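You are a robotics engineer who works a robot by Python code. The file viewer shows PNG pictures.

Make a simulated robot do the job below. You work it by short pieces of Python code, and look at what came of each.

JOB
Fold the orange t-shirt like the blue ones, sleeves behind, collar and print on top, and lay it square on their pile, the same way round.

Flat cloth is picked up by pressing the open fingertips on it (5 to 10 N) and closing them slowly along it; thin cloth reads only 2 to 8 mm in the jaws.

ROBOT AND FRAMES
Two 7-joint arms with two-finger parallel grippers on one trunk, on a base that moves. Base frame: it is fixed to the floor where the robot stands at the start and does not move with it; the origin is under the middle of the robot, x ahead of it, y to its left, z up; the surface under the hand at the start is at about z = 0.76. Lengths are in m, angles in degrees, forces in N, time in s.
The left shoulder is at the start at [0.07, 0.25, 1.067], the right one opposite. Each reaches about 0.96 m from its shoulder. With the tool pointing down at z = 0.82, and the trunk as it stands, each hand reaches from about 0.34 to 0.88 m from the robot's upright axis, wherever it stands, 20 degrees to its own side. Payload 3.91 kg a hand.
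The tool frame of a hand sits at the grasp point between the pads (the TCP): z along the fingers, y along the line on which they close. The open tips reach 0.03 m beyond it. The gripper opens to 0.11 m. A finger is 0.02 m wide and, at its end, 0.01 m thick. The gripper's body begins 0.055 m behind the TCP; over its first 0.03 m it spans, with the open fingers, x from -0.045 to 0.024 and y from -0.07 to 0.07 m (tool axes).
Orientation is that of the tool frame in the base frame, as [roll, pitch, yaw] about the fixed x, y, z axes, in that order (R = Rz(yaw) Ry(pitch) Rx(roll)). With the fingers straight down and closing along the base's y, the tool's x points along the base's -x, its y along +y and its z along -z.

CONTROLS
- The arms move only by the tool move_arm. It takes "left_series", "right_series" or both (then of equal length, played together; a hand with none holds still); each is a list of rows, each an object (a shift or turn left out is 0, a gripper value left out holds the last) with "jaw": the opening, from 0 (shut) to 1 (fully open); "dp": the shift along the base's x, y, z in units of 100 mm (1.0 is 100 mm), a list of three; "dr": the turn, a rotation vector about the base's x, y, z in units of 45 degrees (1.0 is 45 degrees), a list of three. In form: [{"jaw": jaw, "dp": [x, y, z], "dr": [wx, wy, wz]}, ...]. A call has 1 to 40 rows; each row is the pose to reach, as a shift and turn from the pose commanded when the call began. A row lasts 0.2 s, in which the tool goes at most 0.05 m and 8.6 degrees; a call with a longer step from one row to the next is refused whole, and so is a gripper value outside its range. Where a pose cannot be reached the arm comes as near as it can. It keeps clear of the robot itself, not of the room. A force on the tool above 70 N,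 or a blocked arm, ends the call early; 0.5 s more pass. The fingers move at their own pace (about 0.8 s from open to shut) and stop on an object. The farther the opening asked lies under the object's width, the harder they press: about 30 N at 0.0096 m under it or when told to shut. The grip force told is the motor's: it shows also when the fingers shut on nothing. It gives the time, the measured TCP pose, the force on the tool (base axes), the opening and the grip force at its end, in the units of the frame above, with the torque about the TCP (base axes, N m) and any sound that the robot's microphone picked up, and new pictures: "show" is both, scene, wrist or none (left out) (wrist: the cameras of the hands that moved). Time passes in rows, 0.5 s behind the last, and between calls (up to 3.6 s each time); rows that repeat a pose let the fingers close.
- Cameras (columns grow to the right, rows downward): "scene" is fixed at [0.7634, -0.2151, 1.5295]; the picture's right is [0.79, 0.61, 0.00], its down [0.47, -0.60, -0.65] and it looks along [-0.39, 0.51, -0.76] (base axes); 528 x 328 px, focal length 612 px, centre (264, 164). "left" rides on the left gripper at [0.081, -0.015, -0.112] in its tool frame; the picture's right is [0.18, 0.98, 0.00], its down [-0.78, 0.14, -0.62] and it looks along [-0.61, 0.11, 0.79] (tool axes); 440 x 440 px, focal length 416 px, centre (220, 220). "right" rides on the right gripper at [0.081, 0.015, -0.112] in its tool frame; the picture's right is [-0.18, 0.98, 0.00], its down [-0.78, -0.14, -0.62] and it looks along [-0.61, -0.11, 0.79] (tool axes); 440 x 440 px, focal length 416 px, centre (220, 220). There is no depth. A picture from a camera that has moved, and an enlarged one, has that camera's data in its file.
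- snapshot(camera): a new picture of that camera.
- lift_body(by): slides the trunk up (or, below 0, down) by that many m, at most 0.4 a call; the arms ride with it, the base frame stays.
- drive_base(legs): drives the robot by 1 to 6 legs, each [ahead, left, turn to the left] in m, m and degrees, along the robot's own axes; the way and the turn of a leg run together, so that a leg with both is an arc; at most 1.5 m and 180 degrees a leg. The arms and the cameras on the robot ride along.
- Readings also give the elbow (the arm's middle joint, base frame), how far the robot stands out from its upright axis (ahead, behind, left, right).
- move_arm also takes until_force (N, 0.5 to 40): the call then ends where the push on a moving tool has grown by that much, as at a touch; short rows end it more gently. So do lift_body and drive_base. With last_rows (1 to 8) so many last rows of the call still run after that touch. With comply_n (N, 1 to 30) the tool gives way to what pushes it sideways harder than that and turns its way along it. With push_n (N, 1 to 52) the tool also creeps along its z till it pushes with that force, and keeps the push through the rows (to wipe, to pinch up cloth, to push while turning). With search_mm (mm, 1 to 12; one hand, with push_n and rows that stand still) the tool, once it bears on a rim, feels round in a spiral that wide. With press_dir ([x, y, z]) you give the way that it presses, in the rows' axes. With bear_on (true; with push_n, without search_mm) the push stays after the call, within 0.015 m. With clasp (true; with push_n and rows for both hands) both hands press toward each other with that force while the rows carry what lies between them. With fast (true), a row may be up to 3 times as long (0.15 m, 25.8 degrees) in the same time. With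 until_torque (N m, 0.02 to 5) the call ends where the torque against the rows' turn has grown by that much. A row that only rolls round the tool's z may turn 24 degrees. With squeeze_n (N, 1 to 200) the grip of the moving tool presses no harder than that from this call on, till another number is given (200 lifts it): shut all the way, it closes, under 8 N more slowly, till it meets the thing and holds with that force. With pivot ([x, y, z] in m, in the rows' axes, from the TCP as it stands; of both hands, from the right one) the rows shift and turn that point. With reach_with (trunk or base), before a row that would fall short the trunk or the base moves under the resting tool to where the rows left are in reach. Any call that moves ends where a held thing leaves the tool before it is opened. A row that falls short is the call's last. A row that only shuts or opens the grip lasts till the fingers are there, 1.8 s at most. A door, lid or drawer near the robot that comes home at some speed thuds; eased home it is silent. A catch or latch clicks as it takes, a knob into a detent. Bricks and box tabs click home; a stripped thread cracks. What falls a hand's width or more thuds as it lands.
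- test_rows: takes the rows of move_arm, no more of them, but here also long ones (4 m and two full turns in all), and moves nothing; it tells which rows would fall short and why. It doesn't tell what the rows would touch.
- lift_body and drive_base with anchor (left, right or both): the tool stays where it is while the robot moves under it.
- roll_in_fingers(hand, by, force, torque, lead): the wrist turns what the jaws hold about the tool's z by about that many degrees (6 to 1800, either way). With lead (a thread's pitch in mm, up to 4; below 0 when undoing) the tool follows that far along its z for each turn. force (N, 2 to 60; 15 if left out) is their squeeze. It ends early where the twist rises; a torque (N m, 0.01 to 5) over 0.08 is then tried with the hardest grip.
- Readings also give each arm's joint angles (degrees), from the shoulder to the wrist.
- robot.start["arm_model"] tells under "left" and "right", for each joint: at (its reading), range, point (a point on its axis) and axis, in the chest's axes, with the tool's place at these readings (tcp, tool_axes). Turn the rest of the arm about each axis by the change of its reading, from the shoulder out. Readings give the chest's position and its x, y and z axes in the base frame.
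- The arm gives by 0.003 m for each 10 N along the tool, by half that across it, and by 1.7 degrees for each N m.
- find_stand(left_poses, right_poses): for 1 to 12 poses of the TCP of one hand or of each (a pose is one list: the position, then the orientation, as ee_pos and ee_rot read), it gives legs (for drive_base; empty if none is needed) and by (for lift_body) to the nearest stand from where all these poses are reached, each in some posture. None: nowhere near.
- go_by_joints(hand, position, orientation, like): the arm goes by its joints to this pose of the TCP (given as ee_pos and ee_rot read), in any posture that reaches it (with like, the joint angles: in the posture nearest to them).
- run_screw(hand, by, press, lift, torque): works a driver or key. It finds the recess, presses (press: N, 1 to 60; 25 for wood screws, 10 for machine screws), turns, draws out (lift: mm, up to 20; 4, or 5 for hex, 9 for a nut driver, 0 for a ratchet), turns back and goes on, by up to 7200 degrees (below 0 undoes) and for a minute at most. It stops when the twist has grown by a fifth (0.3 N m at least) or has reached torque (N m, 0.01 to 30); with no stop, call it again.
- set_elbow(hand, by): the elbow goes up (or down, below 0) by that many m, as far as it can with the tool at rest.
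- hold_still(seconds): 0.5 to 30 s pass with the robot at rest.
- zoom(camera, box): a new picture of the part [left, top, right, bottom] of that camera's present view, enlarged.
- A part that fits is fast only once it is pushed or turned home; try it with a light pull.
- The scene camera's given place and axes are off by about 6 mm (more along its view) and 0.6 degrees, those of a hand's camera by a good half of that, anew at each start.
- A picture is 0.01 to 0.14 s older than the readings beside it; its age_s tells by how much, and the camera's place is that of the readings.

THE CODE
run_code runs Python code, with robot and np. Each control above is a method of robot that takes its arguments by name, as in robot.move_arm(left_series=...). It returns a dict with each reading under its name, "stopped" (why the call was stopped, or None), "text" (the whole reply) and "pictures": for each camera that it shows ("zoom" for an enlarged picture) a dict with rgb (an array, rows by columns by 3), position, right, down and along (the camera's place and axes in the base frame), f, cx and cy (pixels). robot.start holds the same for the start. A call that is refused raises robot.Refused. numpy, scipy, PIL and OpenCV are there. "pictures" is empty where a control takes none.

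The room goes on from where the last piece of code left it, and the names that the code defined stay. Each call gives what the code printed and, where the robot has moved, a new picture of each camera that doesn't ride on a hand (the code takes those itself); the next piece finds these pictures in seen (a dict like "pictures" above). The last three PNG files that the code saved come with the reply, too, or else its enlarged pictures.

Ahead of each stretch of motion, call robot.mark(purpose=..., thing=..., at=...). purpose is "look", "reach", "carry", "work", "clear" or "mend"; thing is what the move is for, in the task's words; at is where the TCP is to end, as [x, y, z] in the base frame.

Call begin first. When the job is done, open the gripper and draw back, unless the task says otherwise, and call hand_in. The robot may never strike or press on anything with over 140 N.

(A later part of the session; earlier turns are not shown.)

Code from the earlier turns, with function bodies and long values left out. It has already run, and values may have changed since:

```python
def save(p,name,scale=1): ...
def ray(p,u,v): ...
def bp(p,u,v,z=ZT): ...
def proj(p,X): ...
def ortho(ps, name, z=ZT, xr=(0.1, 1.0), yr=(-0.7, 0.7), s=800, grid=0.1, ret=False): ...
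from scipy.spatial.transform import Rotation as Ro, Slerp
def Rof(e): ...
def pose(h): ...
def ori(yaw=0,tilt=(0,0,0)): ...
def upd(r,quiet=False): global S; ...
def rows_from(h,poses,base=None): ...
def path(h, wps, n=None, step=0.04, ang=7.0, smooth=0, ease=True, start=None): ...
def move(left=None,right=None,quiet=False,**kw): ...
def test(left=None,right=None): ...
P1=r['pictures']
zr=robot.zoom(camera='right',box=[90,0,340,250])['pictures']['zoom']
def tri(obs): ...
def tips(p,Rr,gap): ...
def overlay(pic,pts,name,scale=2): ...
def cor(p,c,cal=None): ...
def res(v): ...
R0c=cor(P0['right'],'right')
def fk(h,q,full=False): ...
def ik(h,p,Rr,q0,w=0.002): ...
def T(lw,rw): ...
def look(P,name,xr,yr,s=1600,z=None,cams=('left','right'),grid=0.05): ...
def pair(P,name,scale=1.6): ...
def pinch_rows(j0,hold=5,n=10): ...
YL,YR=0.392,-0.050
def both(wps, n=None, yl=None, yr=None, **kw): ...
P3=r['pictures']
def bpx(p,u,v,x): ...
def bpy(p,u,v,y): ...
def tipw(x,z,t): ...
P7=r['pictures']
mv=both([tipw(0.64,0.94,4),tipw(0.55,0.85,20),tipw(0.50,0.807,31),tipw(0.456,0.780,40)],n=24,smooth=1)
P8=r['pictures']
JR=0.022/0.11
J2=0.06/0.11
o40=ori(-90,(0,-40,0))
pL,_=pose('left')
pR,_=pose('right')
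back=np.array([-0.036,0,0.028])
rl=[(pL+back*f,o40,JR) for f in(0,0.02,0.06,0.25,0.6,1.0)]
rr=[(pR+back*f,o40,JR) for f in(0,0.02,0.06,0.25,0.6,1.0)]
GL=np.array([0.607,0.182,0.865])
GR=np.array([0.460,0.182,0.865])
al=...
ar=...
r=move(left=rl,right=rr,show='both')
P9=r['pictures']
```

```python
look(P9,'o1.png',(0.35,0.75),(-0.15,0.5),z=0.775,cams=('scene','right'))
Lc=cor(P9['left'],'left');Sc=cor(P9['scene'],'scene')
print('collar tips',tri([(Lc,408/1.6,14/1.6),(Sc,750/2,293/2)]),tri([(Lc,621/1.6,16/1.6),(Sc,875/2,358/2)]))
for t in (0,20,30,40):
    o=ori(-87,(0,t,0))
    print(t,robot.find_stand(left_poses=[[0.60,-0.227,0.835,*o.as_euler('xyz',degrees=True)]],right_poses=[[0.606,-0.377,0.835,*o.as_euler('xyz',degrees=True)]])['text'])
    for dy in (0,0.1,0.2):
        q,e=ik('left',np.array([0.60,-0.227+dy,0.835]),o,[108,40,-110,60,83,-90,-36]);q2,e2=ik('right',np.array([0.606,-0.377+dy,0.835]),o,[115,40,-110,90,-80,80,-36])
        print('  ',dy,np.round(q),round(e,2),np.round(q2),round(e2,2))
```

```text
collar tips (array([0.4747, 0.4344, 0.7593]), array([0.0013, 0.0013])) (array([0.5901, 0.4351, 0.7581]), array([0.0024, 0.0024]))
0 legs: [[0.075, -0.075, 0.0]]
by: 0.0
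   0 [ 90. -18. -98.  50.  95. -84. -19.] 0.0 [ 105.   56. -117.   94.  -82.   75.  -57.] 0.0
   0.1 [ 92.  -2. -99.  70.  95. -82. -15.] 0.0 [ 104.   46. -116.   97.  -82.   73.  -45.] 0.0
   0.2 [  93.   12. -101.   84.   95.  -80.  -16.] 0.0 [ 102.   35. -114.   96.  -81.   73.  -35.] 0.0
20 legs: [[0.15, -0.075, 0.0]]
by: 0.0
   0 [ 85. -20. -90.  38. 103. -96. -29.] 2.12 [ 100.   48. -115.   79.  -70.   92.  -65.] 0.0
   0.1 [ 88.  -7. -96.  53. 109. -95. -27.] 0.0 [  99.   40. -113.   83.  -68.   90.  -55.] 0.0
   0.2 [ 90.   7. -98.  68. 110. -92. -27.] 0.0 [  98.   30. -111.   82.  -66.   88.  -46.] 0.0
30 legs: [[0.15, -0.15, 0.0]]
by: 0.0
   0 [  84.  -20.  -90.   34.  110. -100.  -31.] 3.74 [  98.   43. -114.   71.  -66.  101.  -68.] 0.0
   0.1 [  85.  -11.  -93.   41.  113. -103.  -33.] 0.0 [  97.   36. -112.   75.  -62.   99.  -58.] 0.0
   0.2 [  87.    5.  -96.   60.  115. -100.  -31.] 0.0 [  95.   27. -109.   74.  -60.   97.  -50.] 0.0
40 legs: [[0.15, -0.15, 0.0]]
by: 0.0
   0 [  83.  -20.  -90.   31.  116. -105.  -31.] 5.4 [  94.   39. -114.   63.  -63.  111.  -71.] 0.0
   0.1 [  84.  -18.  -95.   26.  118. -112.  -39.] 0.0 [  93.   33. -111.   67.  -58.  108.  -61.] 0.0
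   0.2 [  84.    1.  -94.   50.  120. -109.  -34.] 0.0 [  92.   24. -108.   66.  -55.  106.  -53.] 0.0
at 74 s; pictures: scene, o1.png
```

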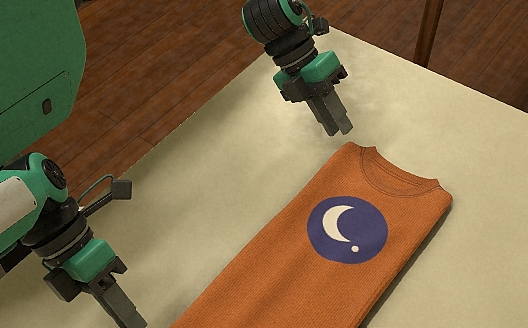

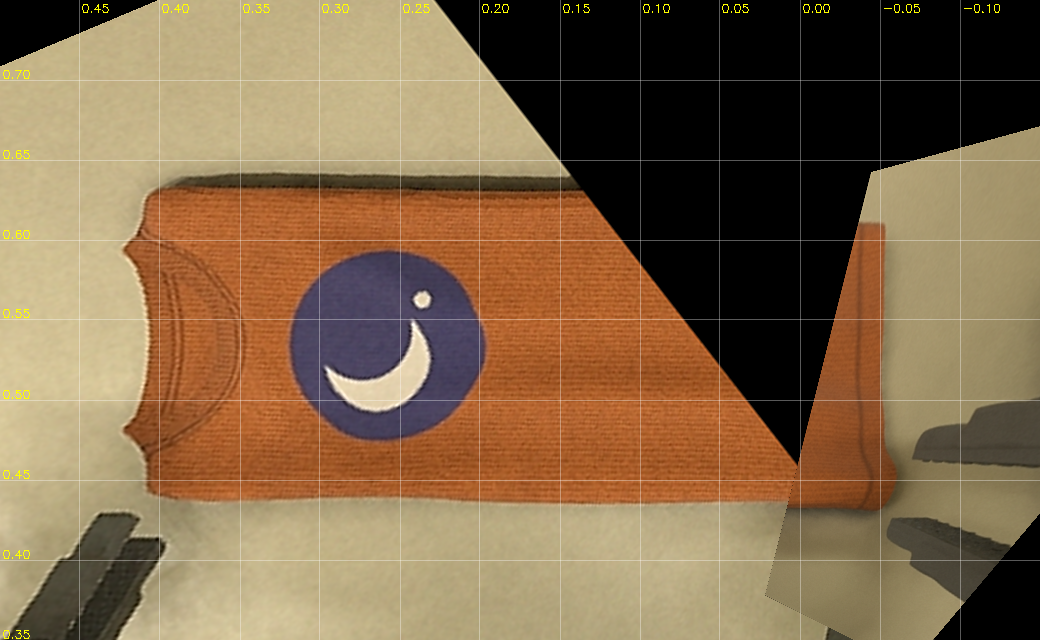

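```python
al=path('left',[([0.44,0.385,0.865],ori(-95,(0,-28,0)),JR),([0.56,0.29,0.895],ori(-150,(0,-8,0)),J2),(GL,ori(-180),J2)],n=18,smooth=2)
ar=path('right',[([0.405,-0.04,0.875],ori(-95,(0,-30,0)),JR),([0.43,0.09,0.895],ori(-150,(0,-8,0)),J2),(GR,ori(-180),J2)],n=18,smooth=2)
t=test(left=al,right=ar)
if 'every row' in t['text']:
    robot.mark(purpose='reach',thing='orange t-shirt, cross fold line',at=[0.607,0.182,0.80])
    r=move(left=al,right=ar,show='both')
    P10=r['pictures'];pair(P10,'w.png')
    look(P10,'o1.png',(0.3,0.75),(-0.05,0.45),z=0.772,cams=('left',),s=2000)
    look(P10,'o2.png',(0.3,0.75),(-0.05,0.45),z=0.772,cams=('right',),s=2000)
```

```text
every row is in reach
t 78.6 stopped None
  left [0.607, 0.1822, 0.8656] [179.6, 0.0, -0.1] F [0.2, 0.2, 0.1] gap 0.06 g 0.0 elb [0.393, 0.48, 1.124]
  right [0.4594, 0.1823, 0.8646] [179.9, -0.2, 0.0] F [-0.1, 0.0, 0.2] gap 0.0604 g 0.1 elb [0.454, -0.1769, 1.155]
   ["left joints allow a turn about the tool's z of: [50.0, -300.0]", "right joints allow a turn about the tool's z of: [80.0, -260.0]"]
at 79 s; pictures: scene, w.png, o1.png, o2.png
```

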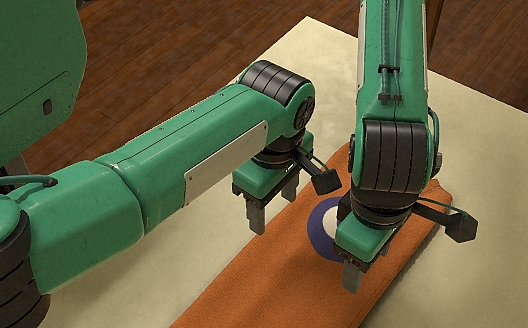

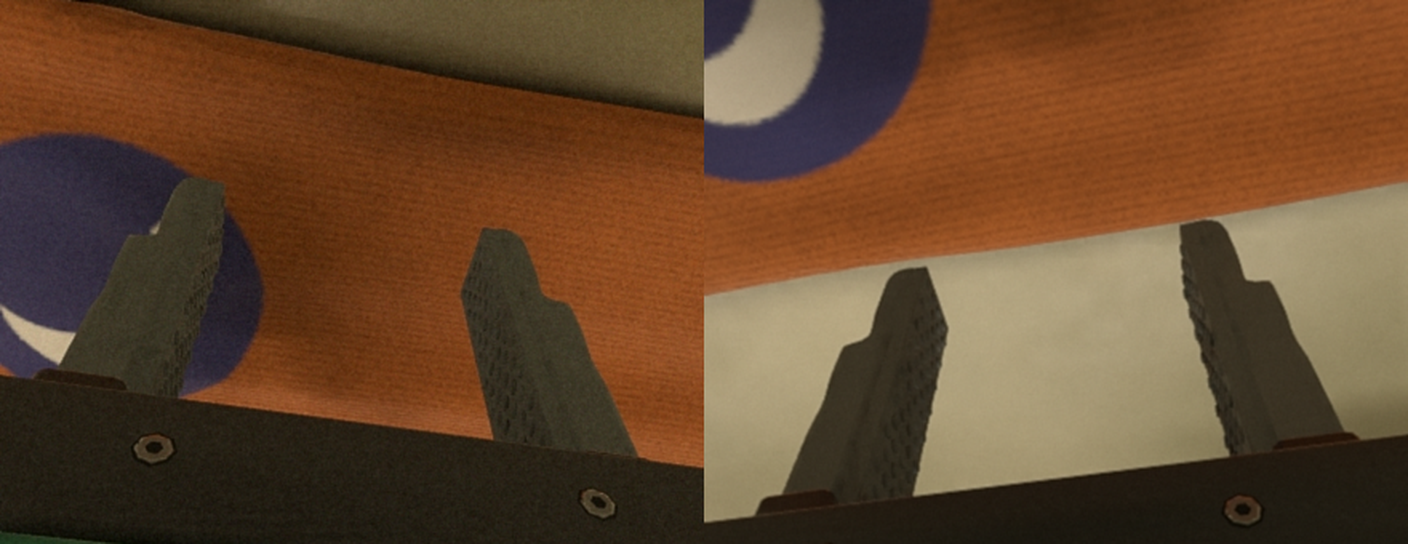

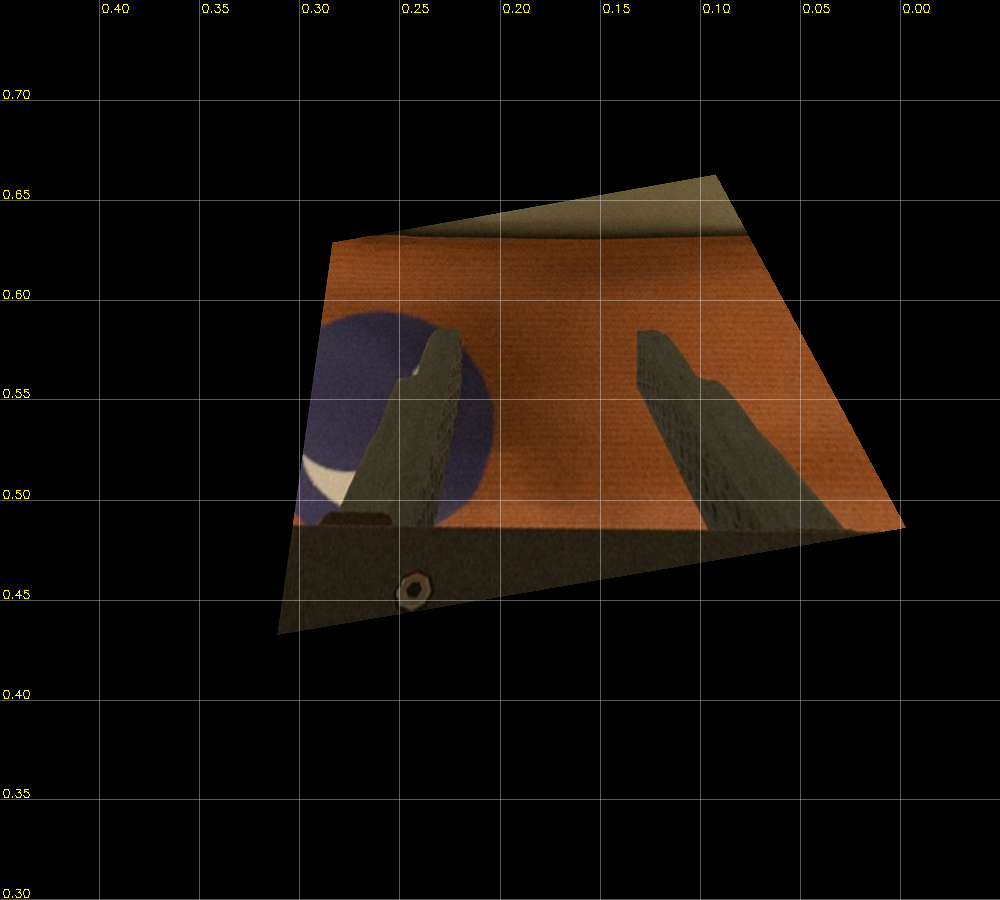

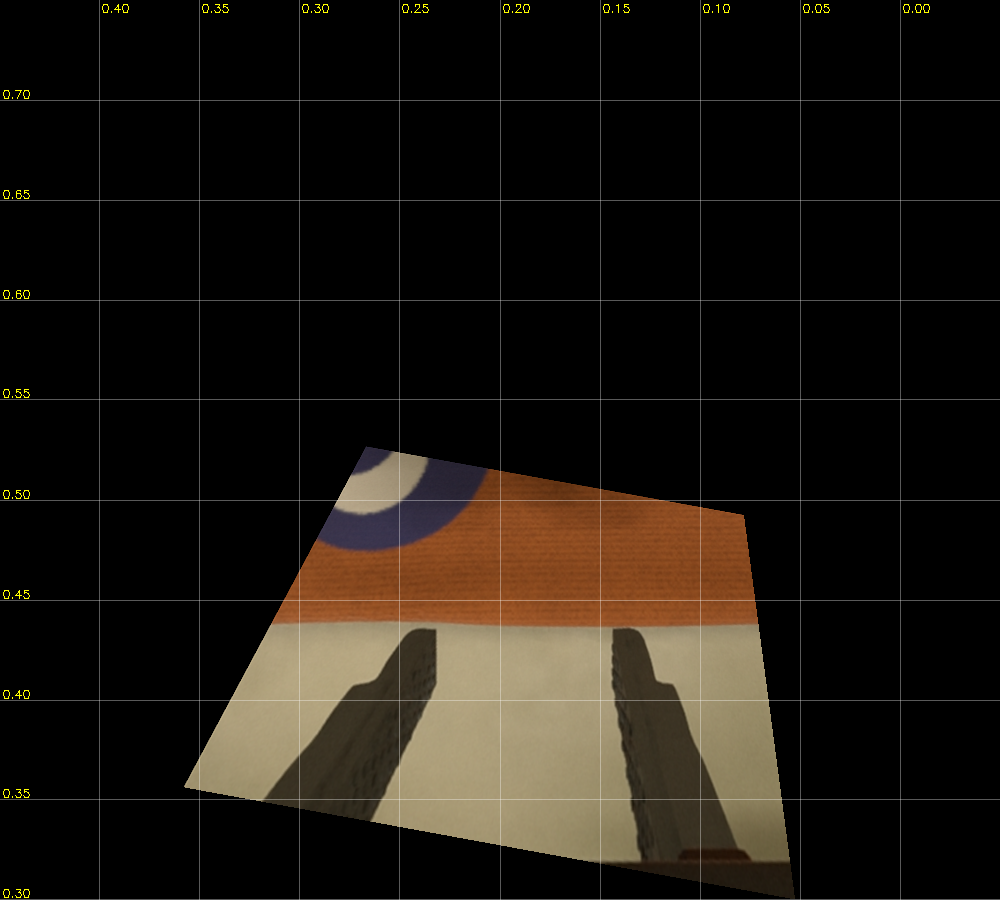

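```python
gl=np.array([0.607,0.181,0.797]);gr=np.array([0.463,0.182,0.800])
robot.mark(purpose='reach',thing='orange t-shirt, pinch the cross fold line',at=[0.607,0.181,0.792])
r=move(left=path('left',[(gl,ori(-180),J2)],n=6),right=path('right',[(gr,ori(-180),J2)],n=6))
rows=[{'jaw':J2}]*5+[{'jaw':g/0.11} for g in(0.053,0.046,0.039,0.032,0.025,0.018)]+[{'jaw':0.0}]*2
r=upd(robot.move_arm(left_series=rows,right_series=rows,push_n=8,show='both'))
P11=r['pictures'];pair(P11,'w.png');save(P11['scene'],'s.png',2)
```

```text
t 80.4 stopped None
  left [0.6066, 0.1806, 0.7964] [179.9, -0.2, -0.2] F [0.1, 0.1, 0.1] gap 0.06 g 0.1 elb [0.401, 0.4729, 1.0951]
  right [0.4627, 0.1817, 0.7993] [180.0, -0.2, 0.1] F [-0.3, 0.2, 0.1] gap 0.0604 g 0.1 elb [0.459, -0.1689, 1.1159]
   ["left joints allow a turn about the tool's z of: [50.0, -290.0]", "right joints allow a turn about the tool's z of: [80.0, -260.0]"]
t 89.6 stopped None
  left [0.6077, 0.1801, 0.7906] [-179.9, -0.3, 0.1] F [-0.8, 0.2, 8.3] gap 0.0062 g 20.8 elb [0.4029, 0.4709, 1.0899]
  right [0.4636, 0.1822, 0.7942] [180.0, -0.1, -0.2] F [0.4, 1.0, 8.3] gap 0.0076 g 20.0 elb [0.4589, -0.1681, 1.111]
   ["left joints allow a turn about the tool's z of: [50.0, -290.0]", "right joints allow a turn about the tool's z of: [80.0, -260.0]"]
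at 90 s; pictures: scene, w.png, s.png
```

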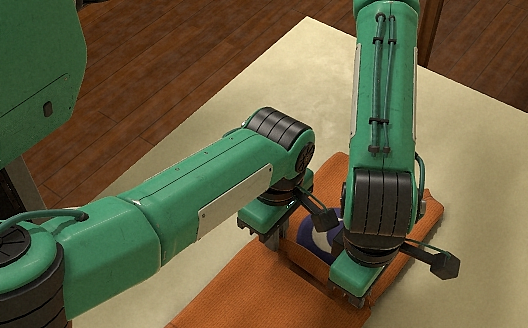

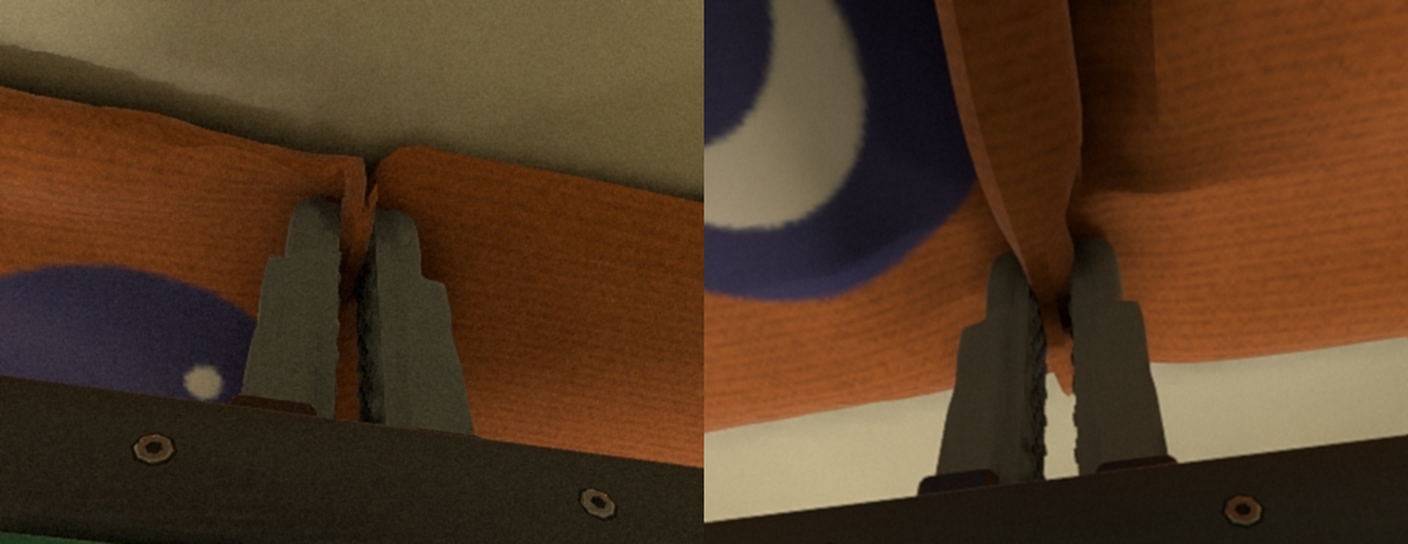

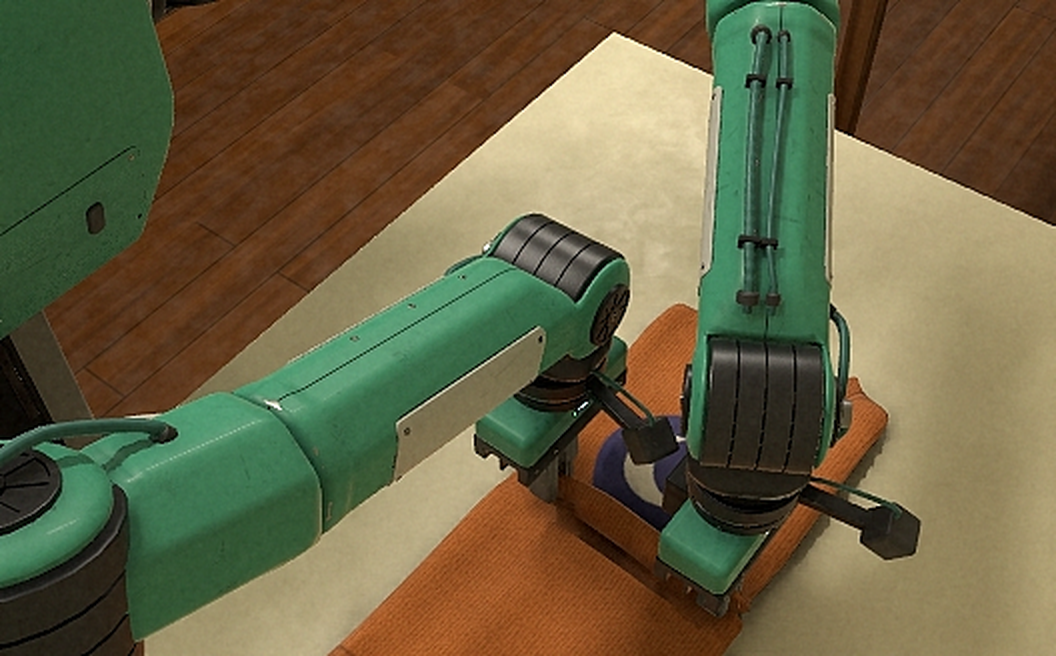

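```python
robot.mark(purpose='work',thing='orange t-shirt, lift by the cross fold',at=[0.608,0.18,0.92])
r=move(left=path('left',[([0.6085,0.180,0.922],ori(-180),0)],n=9),right=path('right',[([0.463,0.182,0.9255],ori(-180),0)],n=9),show='both')
P12=r['pictures'];pair(P12,'w.png');save(P12['scene'],'s.png',2)
```

```text
t 91.9 stopped None
  left [0.6075, 0.1805, 0.9177] [179.9, 0.4, -0.2] F [-0.1, 0.1, -0.3] gap 0.0062 g 20.3 elb [0.3881, 0.4781, 1.1461]
  right [0.4627, 0.1824, 0.9218] [179.8, 0.0, -0.2] F [-0.2, 0.3, -0.3] gap 0.0076 g 19.5 elb [0.447, -0.1841, 1.1779]
   ["left joints allow a turn about the tool's z of: [50.0, -310.0]", "right joints allow a turn about the tool's z of: [90.0, -260.0]"]
at 92 s; pictures: scene, w.png, s.png
```

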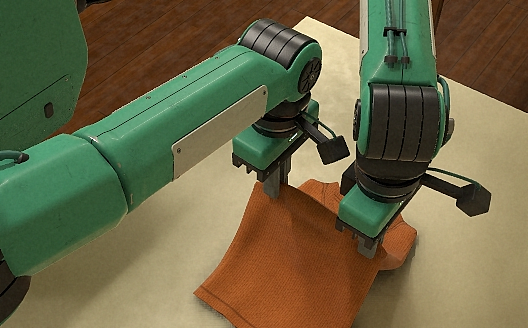

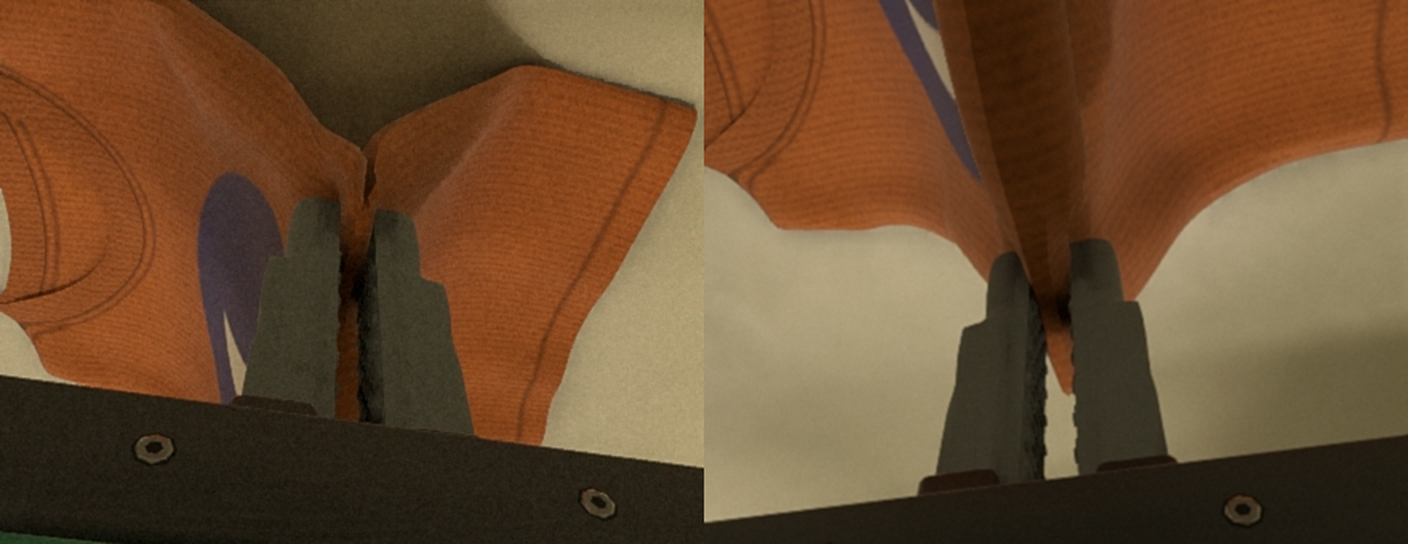

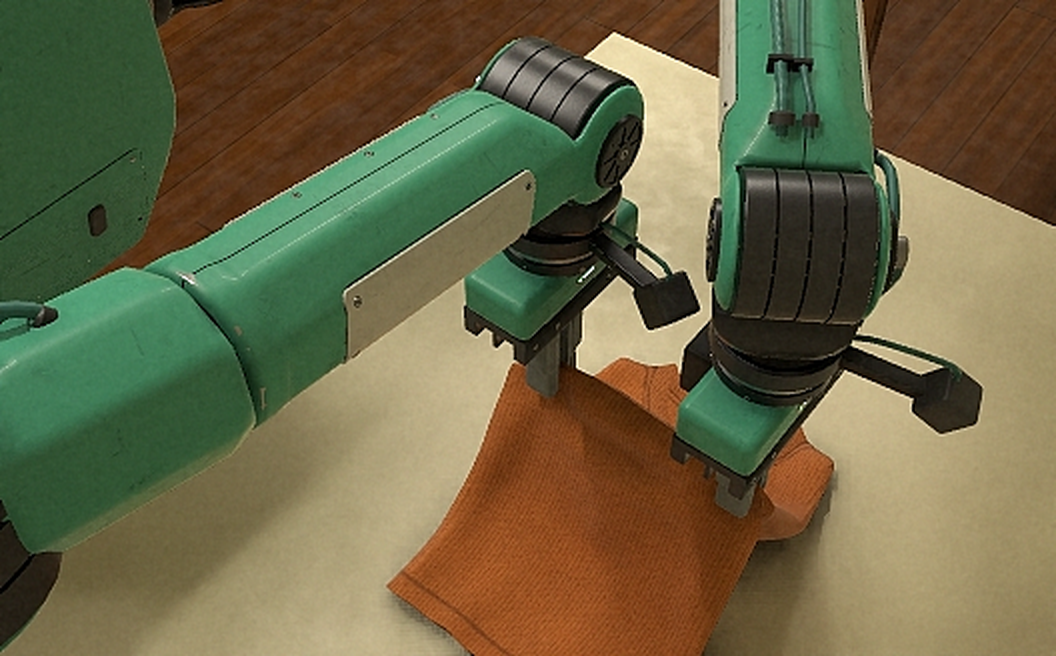

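```python
look(P12,'o1.png',(0.3,0.75),(-0.05,0.45),z=0.77,cams=('left',),s=2000)
robot.mark(purpose='work',thing='orange t-shirt, lift by the cross fold',at=[0.608,0.18,1.08])
r=move(left=path('left',[([0.608,0.180,1.077],ori(-180),0)],n=11),right=path('right',[([0.463,0.182,1.081],ori(-180),0)],n=11),show='both')
P13=r['pictures'];pair(P13,'w.png');save(P13['scene'],'s.png',2)
```

```text
t 95.0 stopped None
  left [0.6085, 0.18, 1.0763] [-179.9, 0.0, -0.1] F [0.2, 0.2, -0.7] gap 0.0062 g 20.1 elb [0.3731, 0.4631, 1.2139]
  right [0.4633, 0.1812, 1.0812] [179.7, 0.1, 0.2] F [-0.2, 0.2, -0.5] gap 0.0076 g 20.0 elb [0.418, -0.187, 1.2488]
   ["left joints allow a turn about the tool's z of: [50.0, -320.0]", "right joints allow a turn about the tool's z of: [110.0, -260.0]"]
at 95 s; pictures: scene, o1.png, w.png, s.png
```

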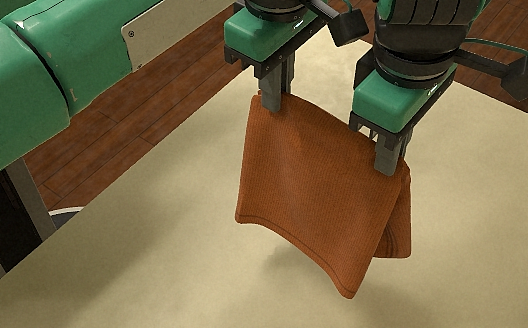

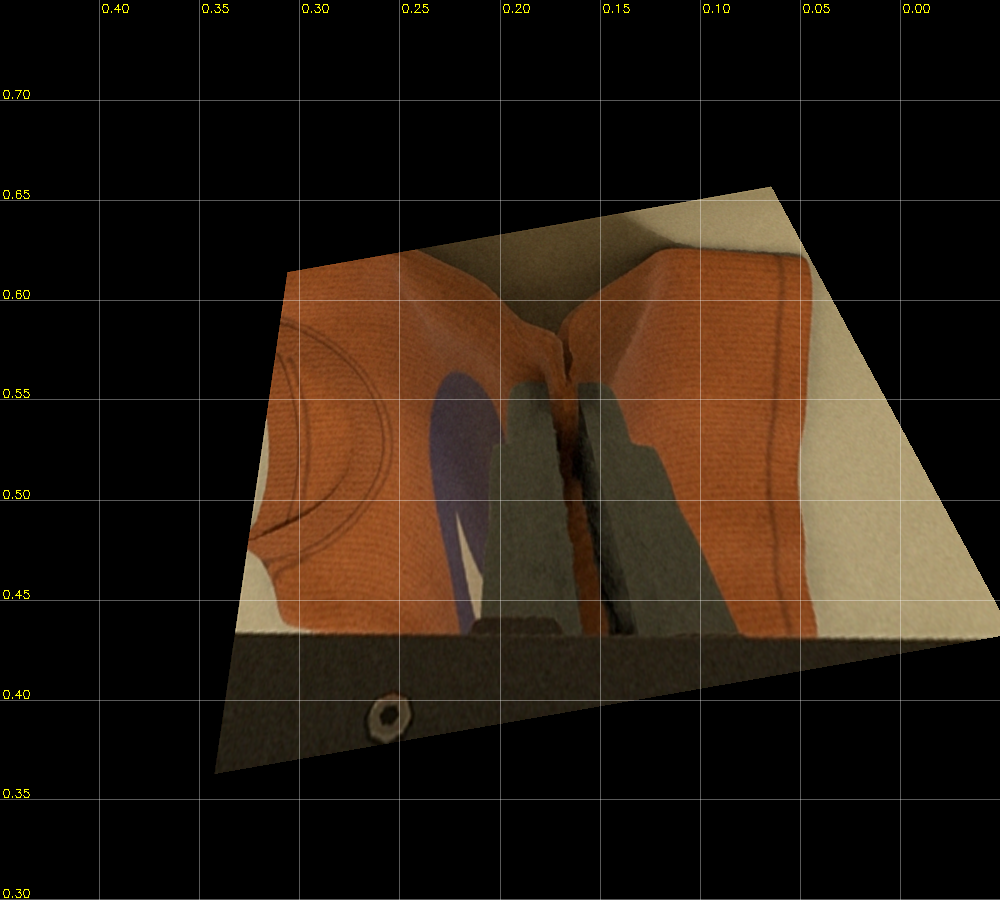

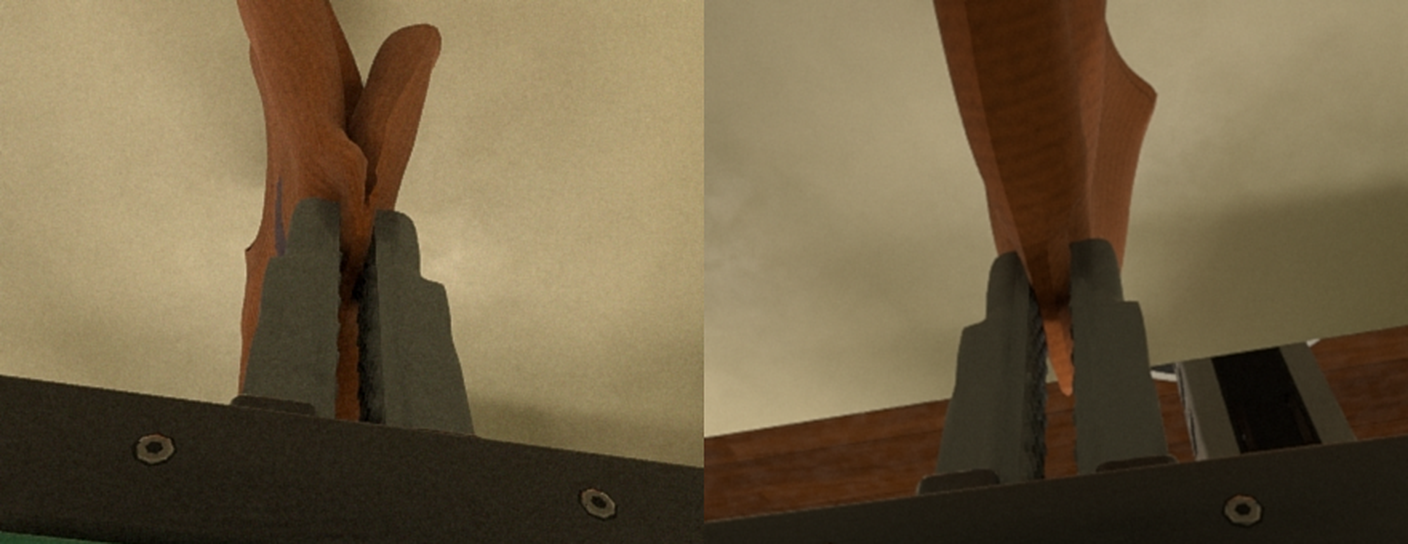

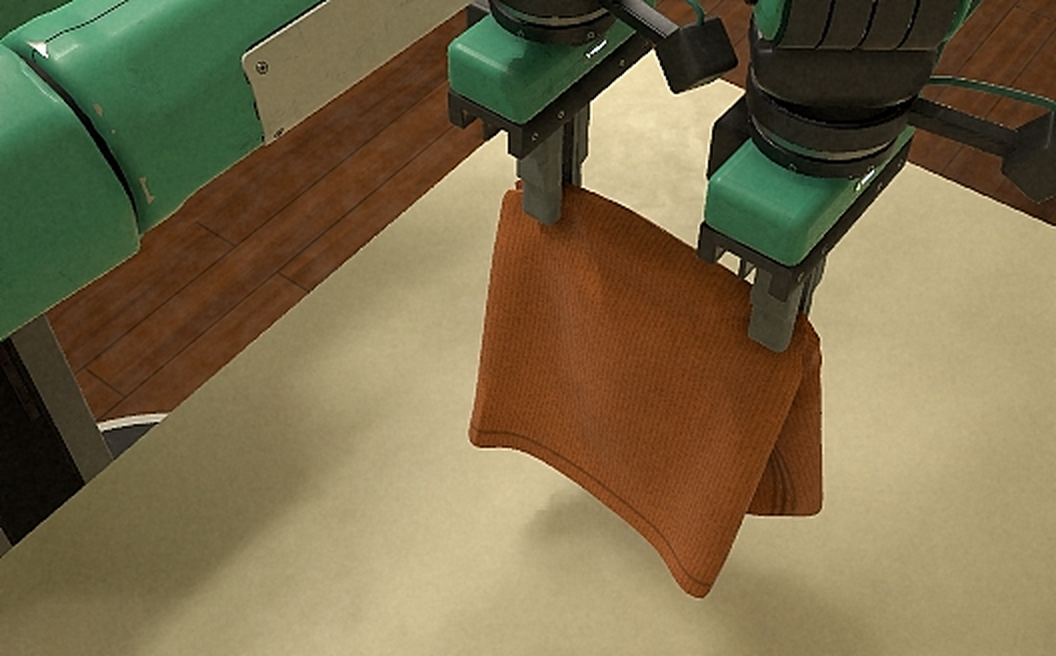

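```python
ortho([dict(cor(P1['right'],'right'),vmax=300)],'o1.png',z=0.762,xr=(0.25,0.75),yr=(-0.7,0.0),s=1500,grid=0.05)
ortho([cor(zr,'right')],'o2.png',z=0.788,xr=(0.3,0.7),yr=(-0.5,-0.1),s=2000,grid=0.05)
ortho([dict(cor(P3['right'],'right'),vmax=300)],'o3.png',z=0.788,xr=(0.1,0.8),yr=(-0.7,-0.0),s=1300,grid=0.05)
print('dot',tri([(cor(P3['right'],'right'),(1217-704)/1.6,264/1.6),(cor(zr,'right'),587/2,659/2),(R0c,93/2,68/2)]))
```

```text
dot (array([ 0.5496, -0.2705,  0.7895]), array([0.0005, 0.0005, 0.001 ]))
at 95 s; pictures: o1.png, o2.png, o3.png
```

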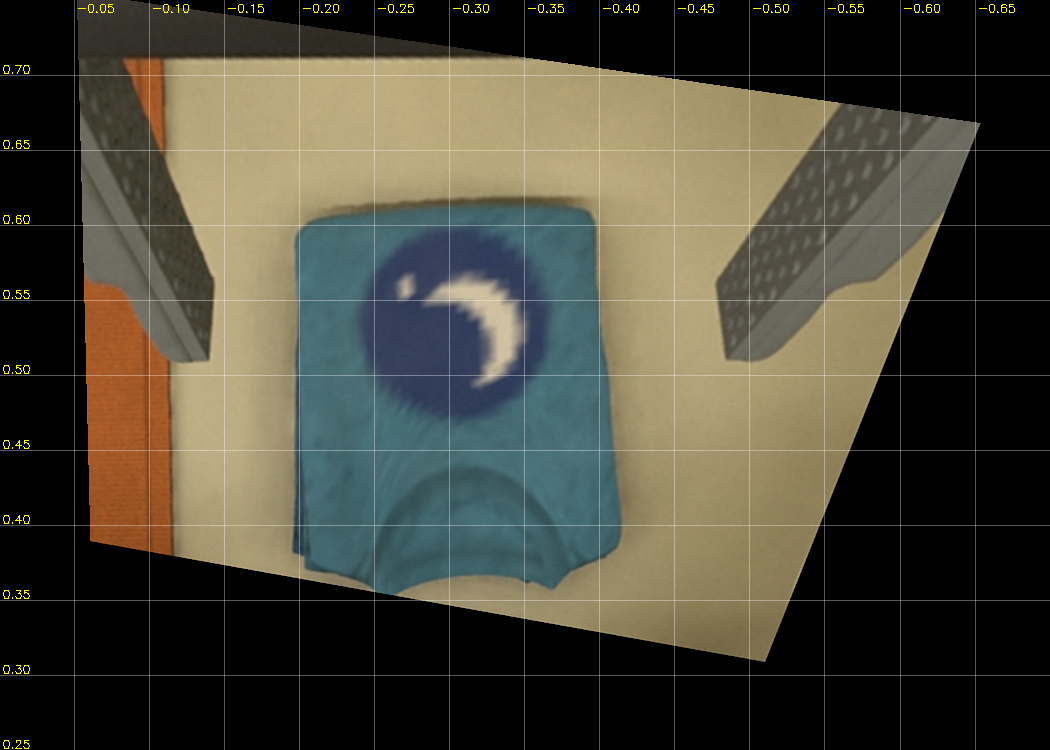

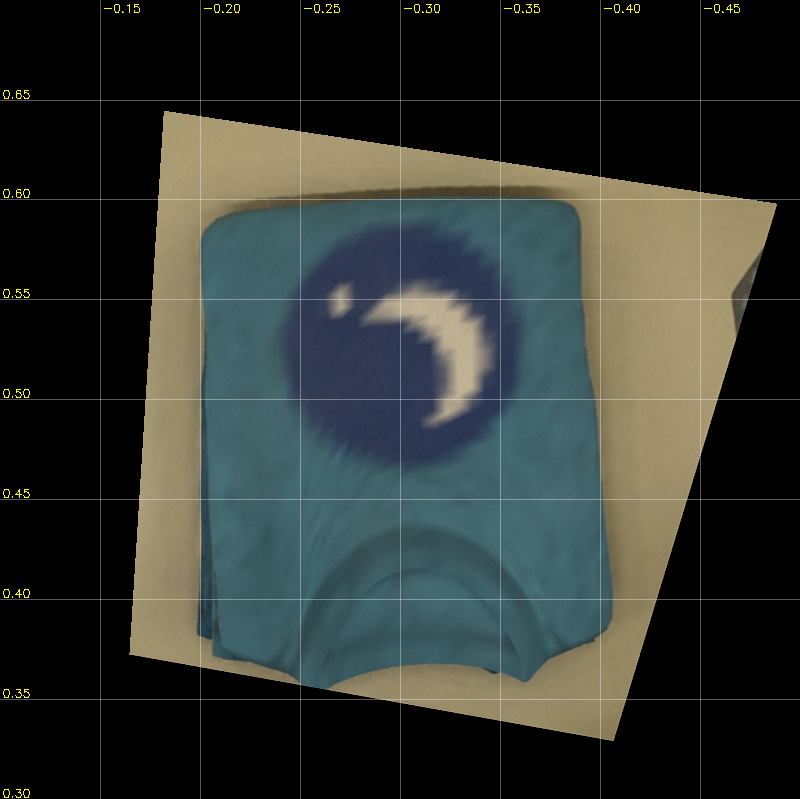

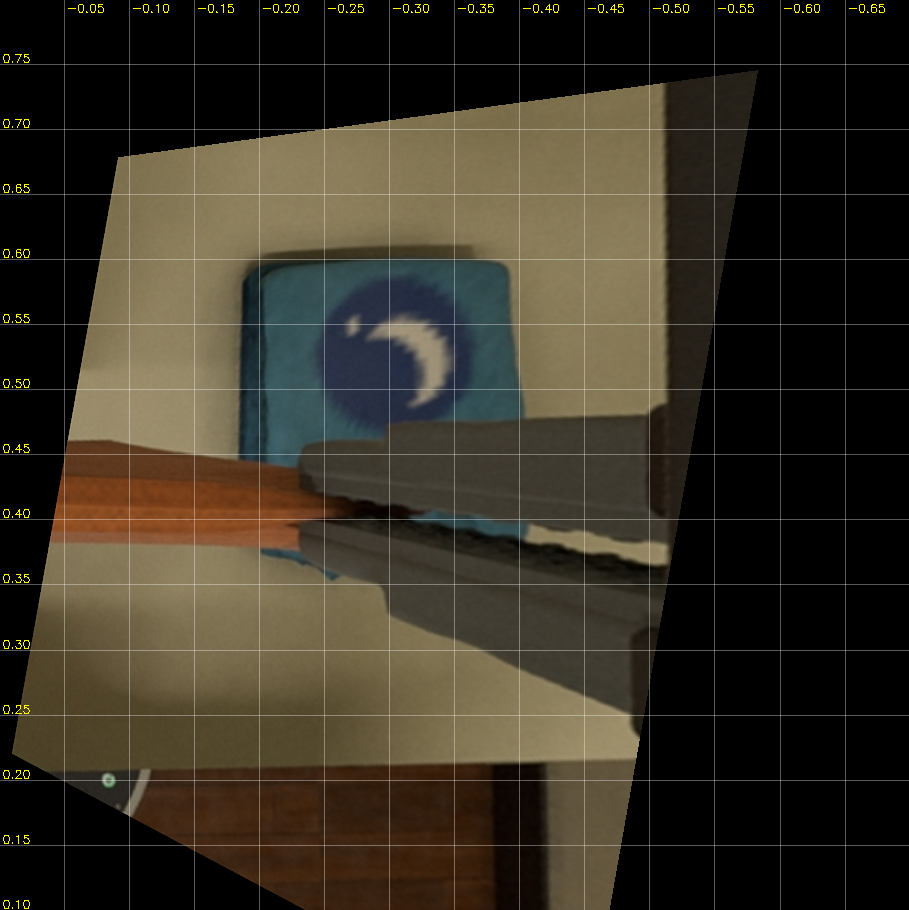

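```python
robot.mark(purpose='carry',thing='orange t-shirt',at=[0.608,-0.02,1.077])
r=upd(robot.drive_base(legs=[[0,-0.2,0]]))
print(r['robot x, y, heading'])
```

```text
t 97.1 stopped None
  left [0.6087, -0.0198, 1.0766] [-179.9, 0.0, -0.2] F [0.1, 0.0, -0.2] gap 0.0062 g 20.6 elb [0.3739, 0.264, 1.2141]
  right [0.4639, -0.0181, 1.0815] [-179.8, 0.0, 0.1] F [-0.1, -0.2, -0.3] gap 0.0076 g 20.0 elb [0.418, -0.387, 1.249]
[0.0032, -0.1963, -0.1]
at 97 s; pictures: scene
```

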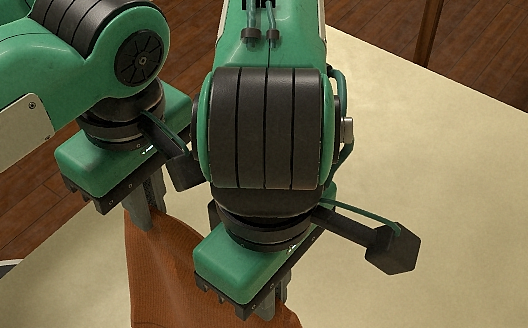

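```python
Lc=cor(P13['left'],'left');Rc=cor(P13['right'],'right');Sc=cor(P13['scene'],'scene')
print('hem far',tri([(Lc,425/1.6,26/1.6),(Sc,702/2,597/2)]),'hem near',tri([(Rc,453/1.6,96/1.6),(Sc,471/2,441/2)]))
print('collar tip near',bp(Lc,246/1.6,248/1.6,0.82))
HS=0.0726
def duo(c,psi,t,j=0):
    u=np.array([np.cos(np.radians(psi)),np.sin(np.radians(psi)),0]);o=Ro.from_rotvec(u*np.radians(t))*ori(-180+psi+0.3)
    c=np.array(c,float)
    return (c+HS*u-[0,0,0.002],o,j),(c-HS*u+[0,0,0.002],o,j)
def duopath(keys,n,smooth=2,ease=True):
    K=np.array(keys,float) # x,y,z,psi,tilt
    d=np.maximum(np.linalg.norm(np.diff(K[:,:3],axis=0),axis=1),np.abs(np.diff(K[:,3:],axis=0)).max(1)*0.004);c=np.r_[0,np.cumsum(d)]
    w=np.ones(n)
    if ease: w[[0,-1]]=0.3;w[[1,-2]]=0.6;w[[2,-3]]=0.85
    s=np.r_[0,np.cumsum(w)/w.sum()*c[-1]]
    Q=np.stack([np.interp(s,c,K[:,k]) for k in range(5)],1)
    for _ in range(smooth): Q[1:-1]=0.25*Q[:-2]+0.5*Q[1:-1]+0.25*Q[2:]
    ps=[duo(q[:3],q[3],q[4]) for q in Q[1:]]
    return dict(left=[p[0] for p in ps],right=[p[1] for p in ps])
def cur():
    a,Ra=pose('left');b,_=pose('right');d=a-b
    return [*(a+b)/2,np.degrees(np.arctan2(d[1],d[0])),np.degrees(np.arccos(-Ra.apply([0,0,1])[2]))]
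PSI=92.5
def key(xt,zt,t):
    x=xt+0.03*np.sin(np.radians(t));return [x,-0.295+(x-0.60)*np.tan(np.radians(PSI-90)),zt+0.03*np.cos(np.radians(t)),PSI,t]
k0=cur();k0[4]=0;print(k0)
carry=duopath([k0,[0.42,-0.17,1.079,50,0],key(0.325,1.045,0)],24)
lay=duopath([key(0.325,1.045,0),key(0.355,1.0,2),key(0.41,0.96,8),key(0.50,0.875,22),key(0.578,0.815,35)],16)
_=test(left=carry['left']+lay['left'],right=carry['right']+lay['right'])
```

```text
hem far (array([0.6114, 0.1433, 0.8197]), array([0.0009, 0.0009])) hem near (array([0.434 , 0.1315, 0.8482]), array([0.0029, 0.0029]))
collar tip near [0.4682 0.2227 0.82  ]
[np.float64(0.5363), np.float64(-0.01895), np.float64(1.07905), np.float64(-0.6726405411398605), 0]
every row is in reach
at 99 s; pictures: scene
```

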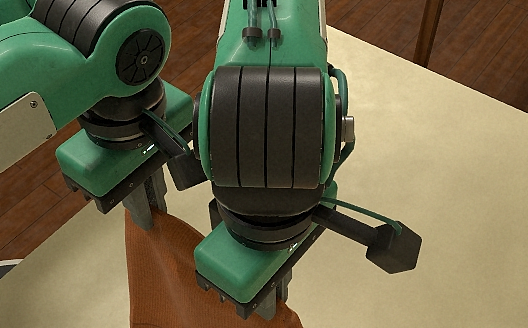

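```python
carry=duopath([k0,[0.42,-0.17,1.079,50,0],key(0.315,1.04,0)],24)
robot.mark(purpose='carry',thing='orange t-shirt, to the pile',at=list(carry['left'][-1][0]))
r=move(**carry,show='both')
P14=r['pictures'];pair(P14,'w.png')
look(P14,'o1.png',(0.2,0.7),(-0.6,-0.1),z=0.788,cams=('left',),s=1600)
look(P14,'o2.png',(0.2,0.7),(-0.6,-0.1),z=0.788,cams=('right',),s=1600)
```

```text
t 105.2 stopped None
  left [0.3115, -0.235, 1.0679] [179.9, 0.0, 92.8] F [0.2, 0.2, -0.5] gap 0.006 g 19.9 elb [0.3199, 0.12, 1.3671]
  right [0.3174, -0.3795, 1.0719] [-179.8, 0.3, 92.8] F [0.0, 0.2, -0.4] gap 0.0072 g 18.0 elb [0.3328, -0.733, 1.1609]
   ["left joints allow a turn about the tool's z of: [200.0, -190.0]", "right joints allow a turn about the tool's z of: [200.0, -180.0]"]
at 105 s; pictures: scene, w.png, o1.png, o2.png
```

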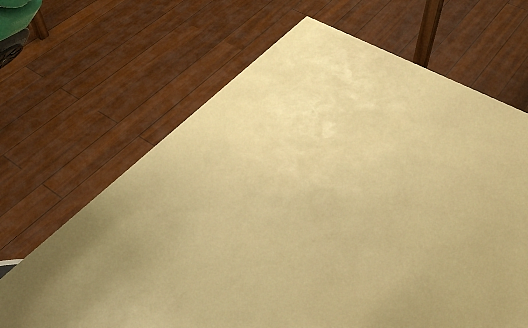

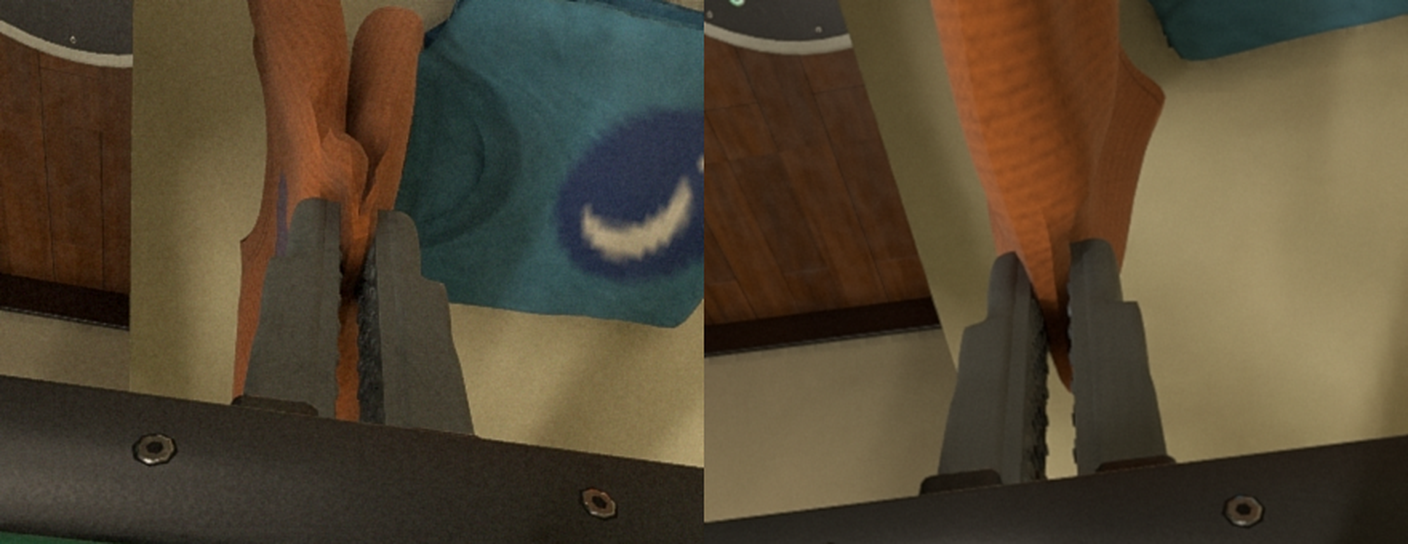

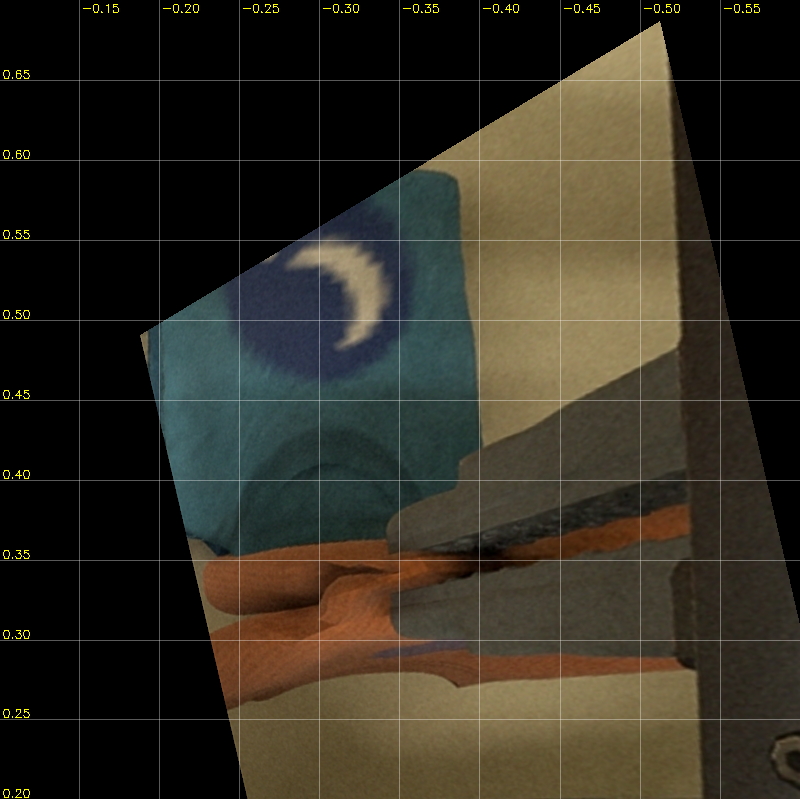

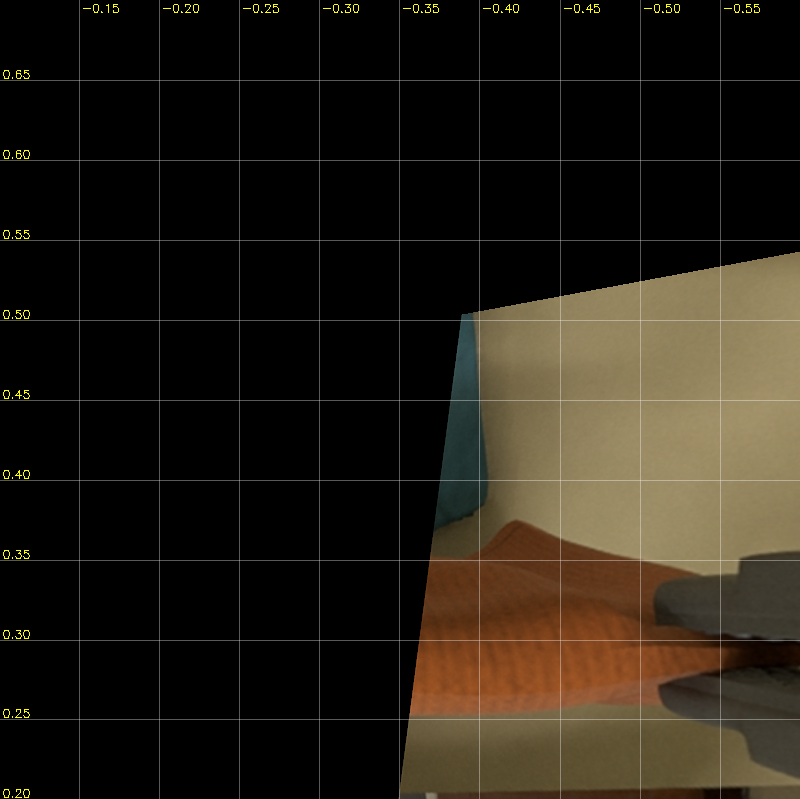

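```python
k1=cur();k1[4]=0
lay=duopath([k1,key(0.335,1.002,1),key(0.40,0.957,8),key(0.50,0.878,22)],16)
robot.mark(purpose='carry',thing='orange t-shirt, lay it on the pile',at=list(lay['left'][-1][0]))
r=move(**lay,show='both')
P15=r['pictures'];pair(P15,'w.png')
look(P15,'o1.png',(0.2,0.7),(-0.6,-0.1),z=0.795,cams=('left',),s=1600)
look(P15,'o2.png',(0.2,0.7),(-0.6,-0.1),z=0.795,cams=('right',),s=1600)
```

```text
t 109.0 stopped None
  left [0.5084, -0.2256, 0.9035] [-157.7, -0.2, 92.8] F [-0.1, 0.1, 0.0] gap 0.006 g 19.8 elb [0.4438, 0.1052, 1.1959]
  right [0.5148, -0.3716, 0.908] [-158.1, -0.5, 92.6] F [0.3, 1.0, -0.1] gap 0.0072 g 18.4 elb [0.391, -0.6859, 1.064]
   ["left joints allow a turn about the tool's z of: [160.0, -210.0]", "right joints allow a turn about the tool's z of: [220.0, -140.0]"]
at 109 s; pictures: scene, w.png, o1.png, o2.png
```

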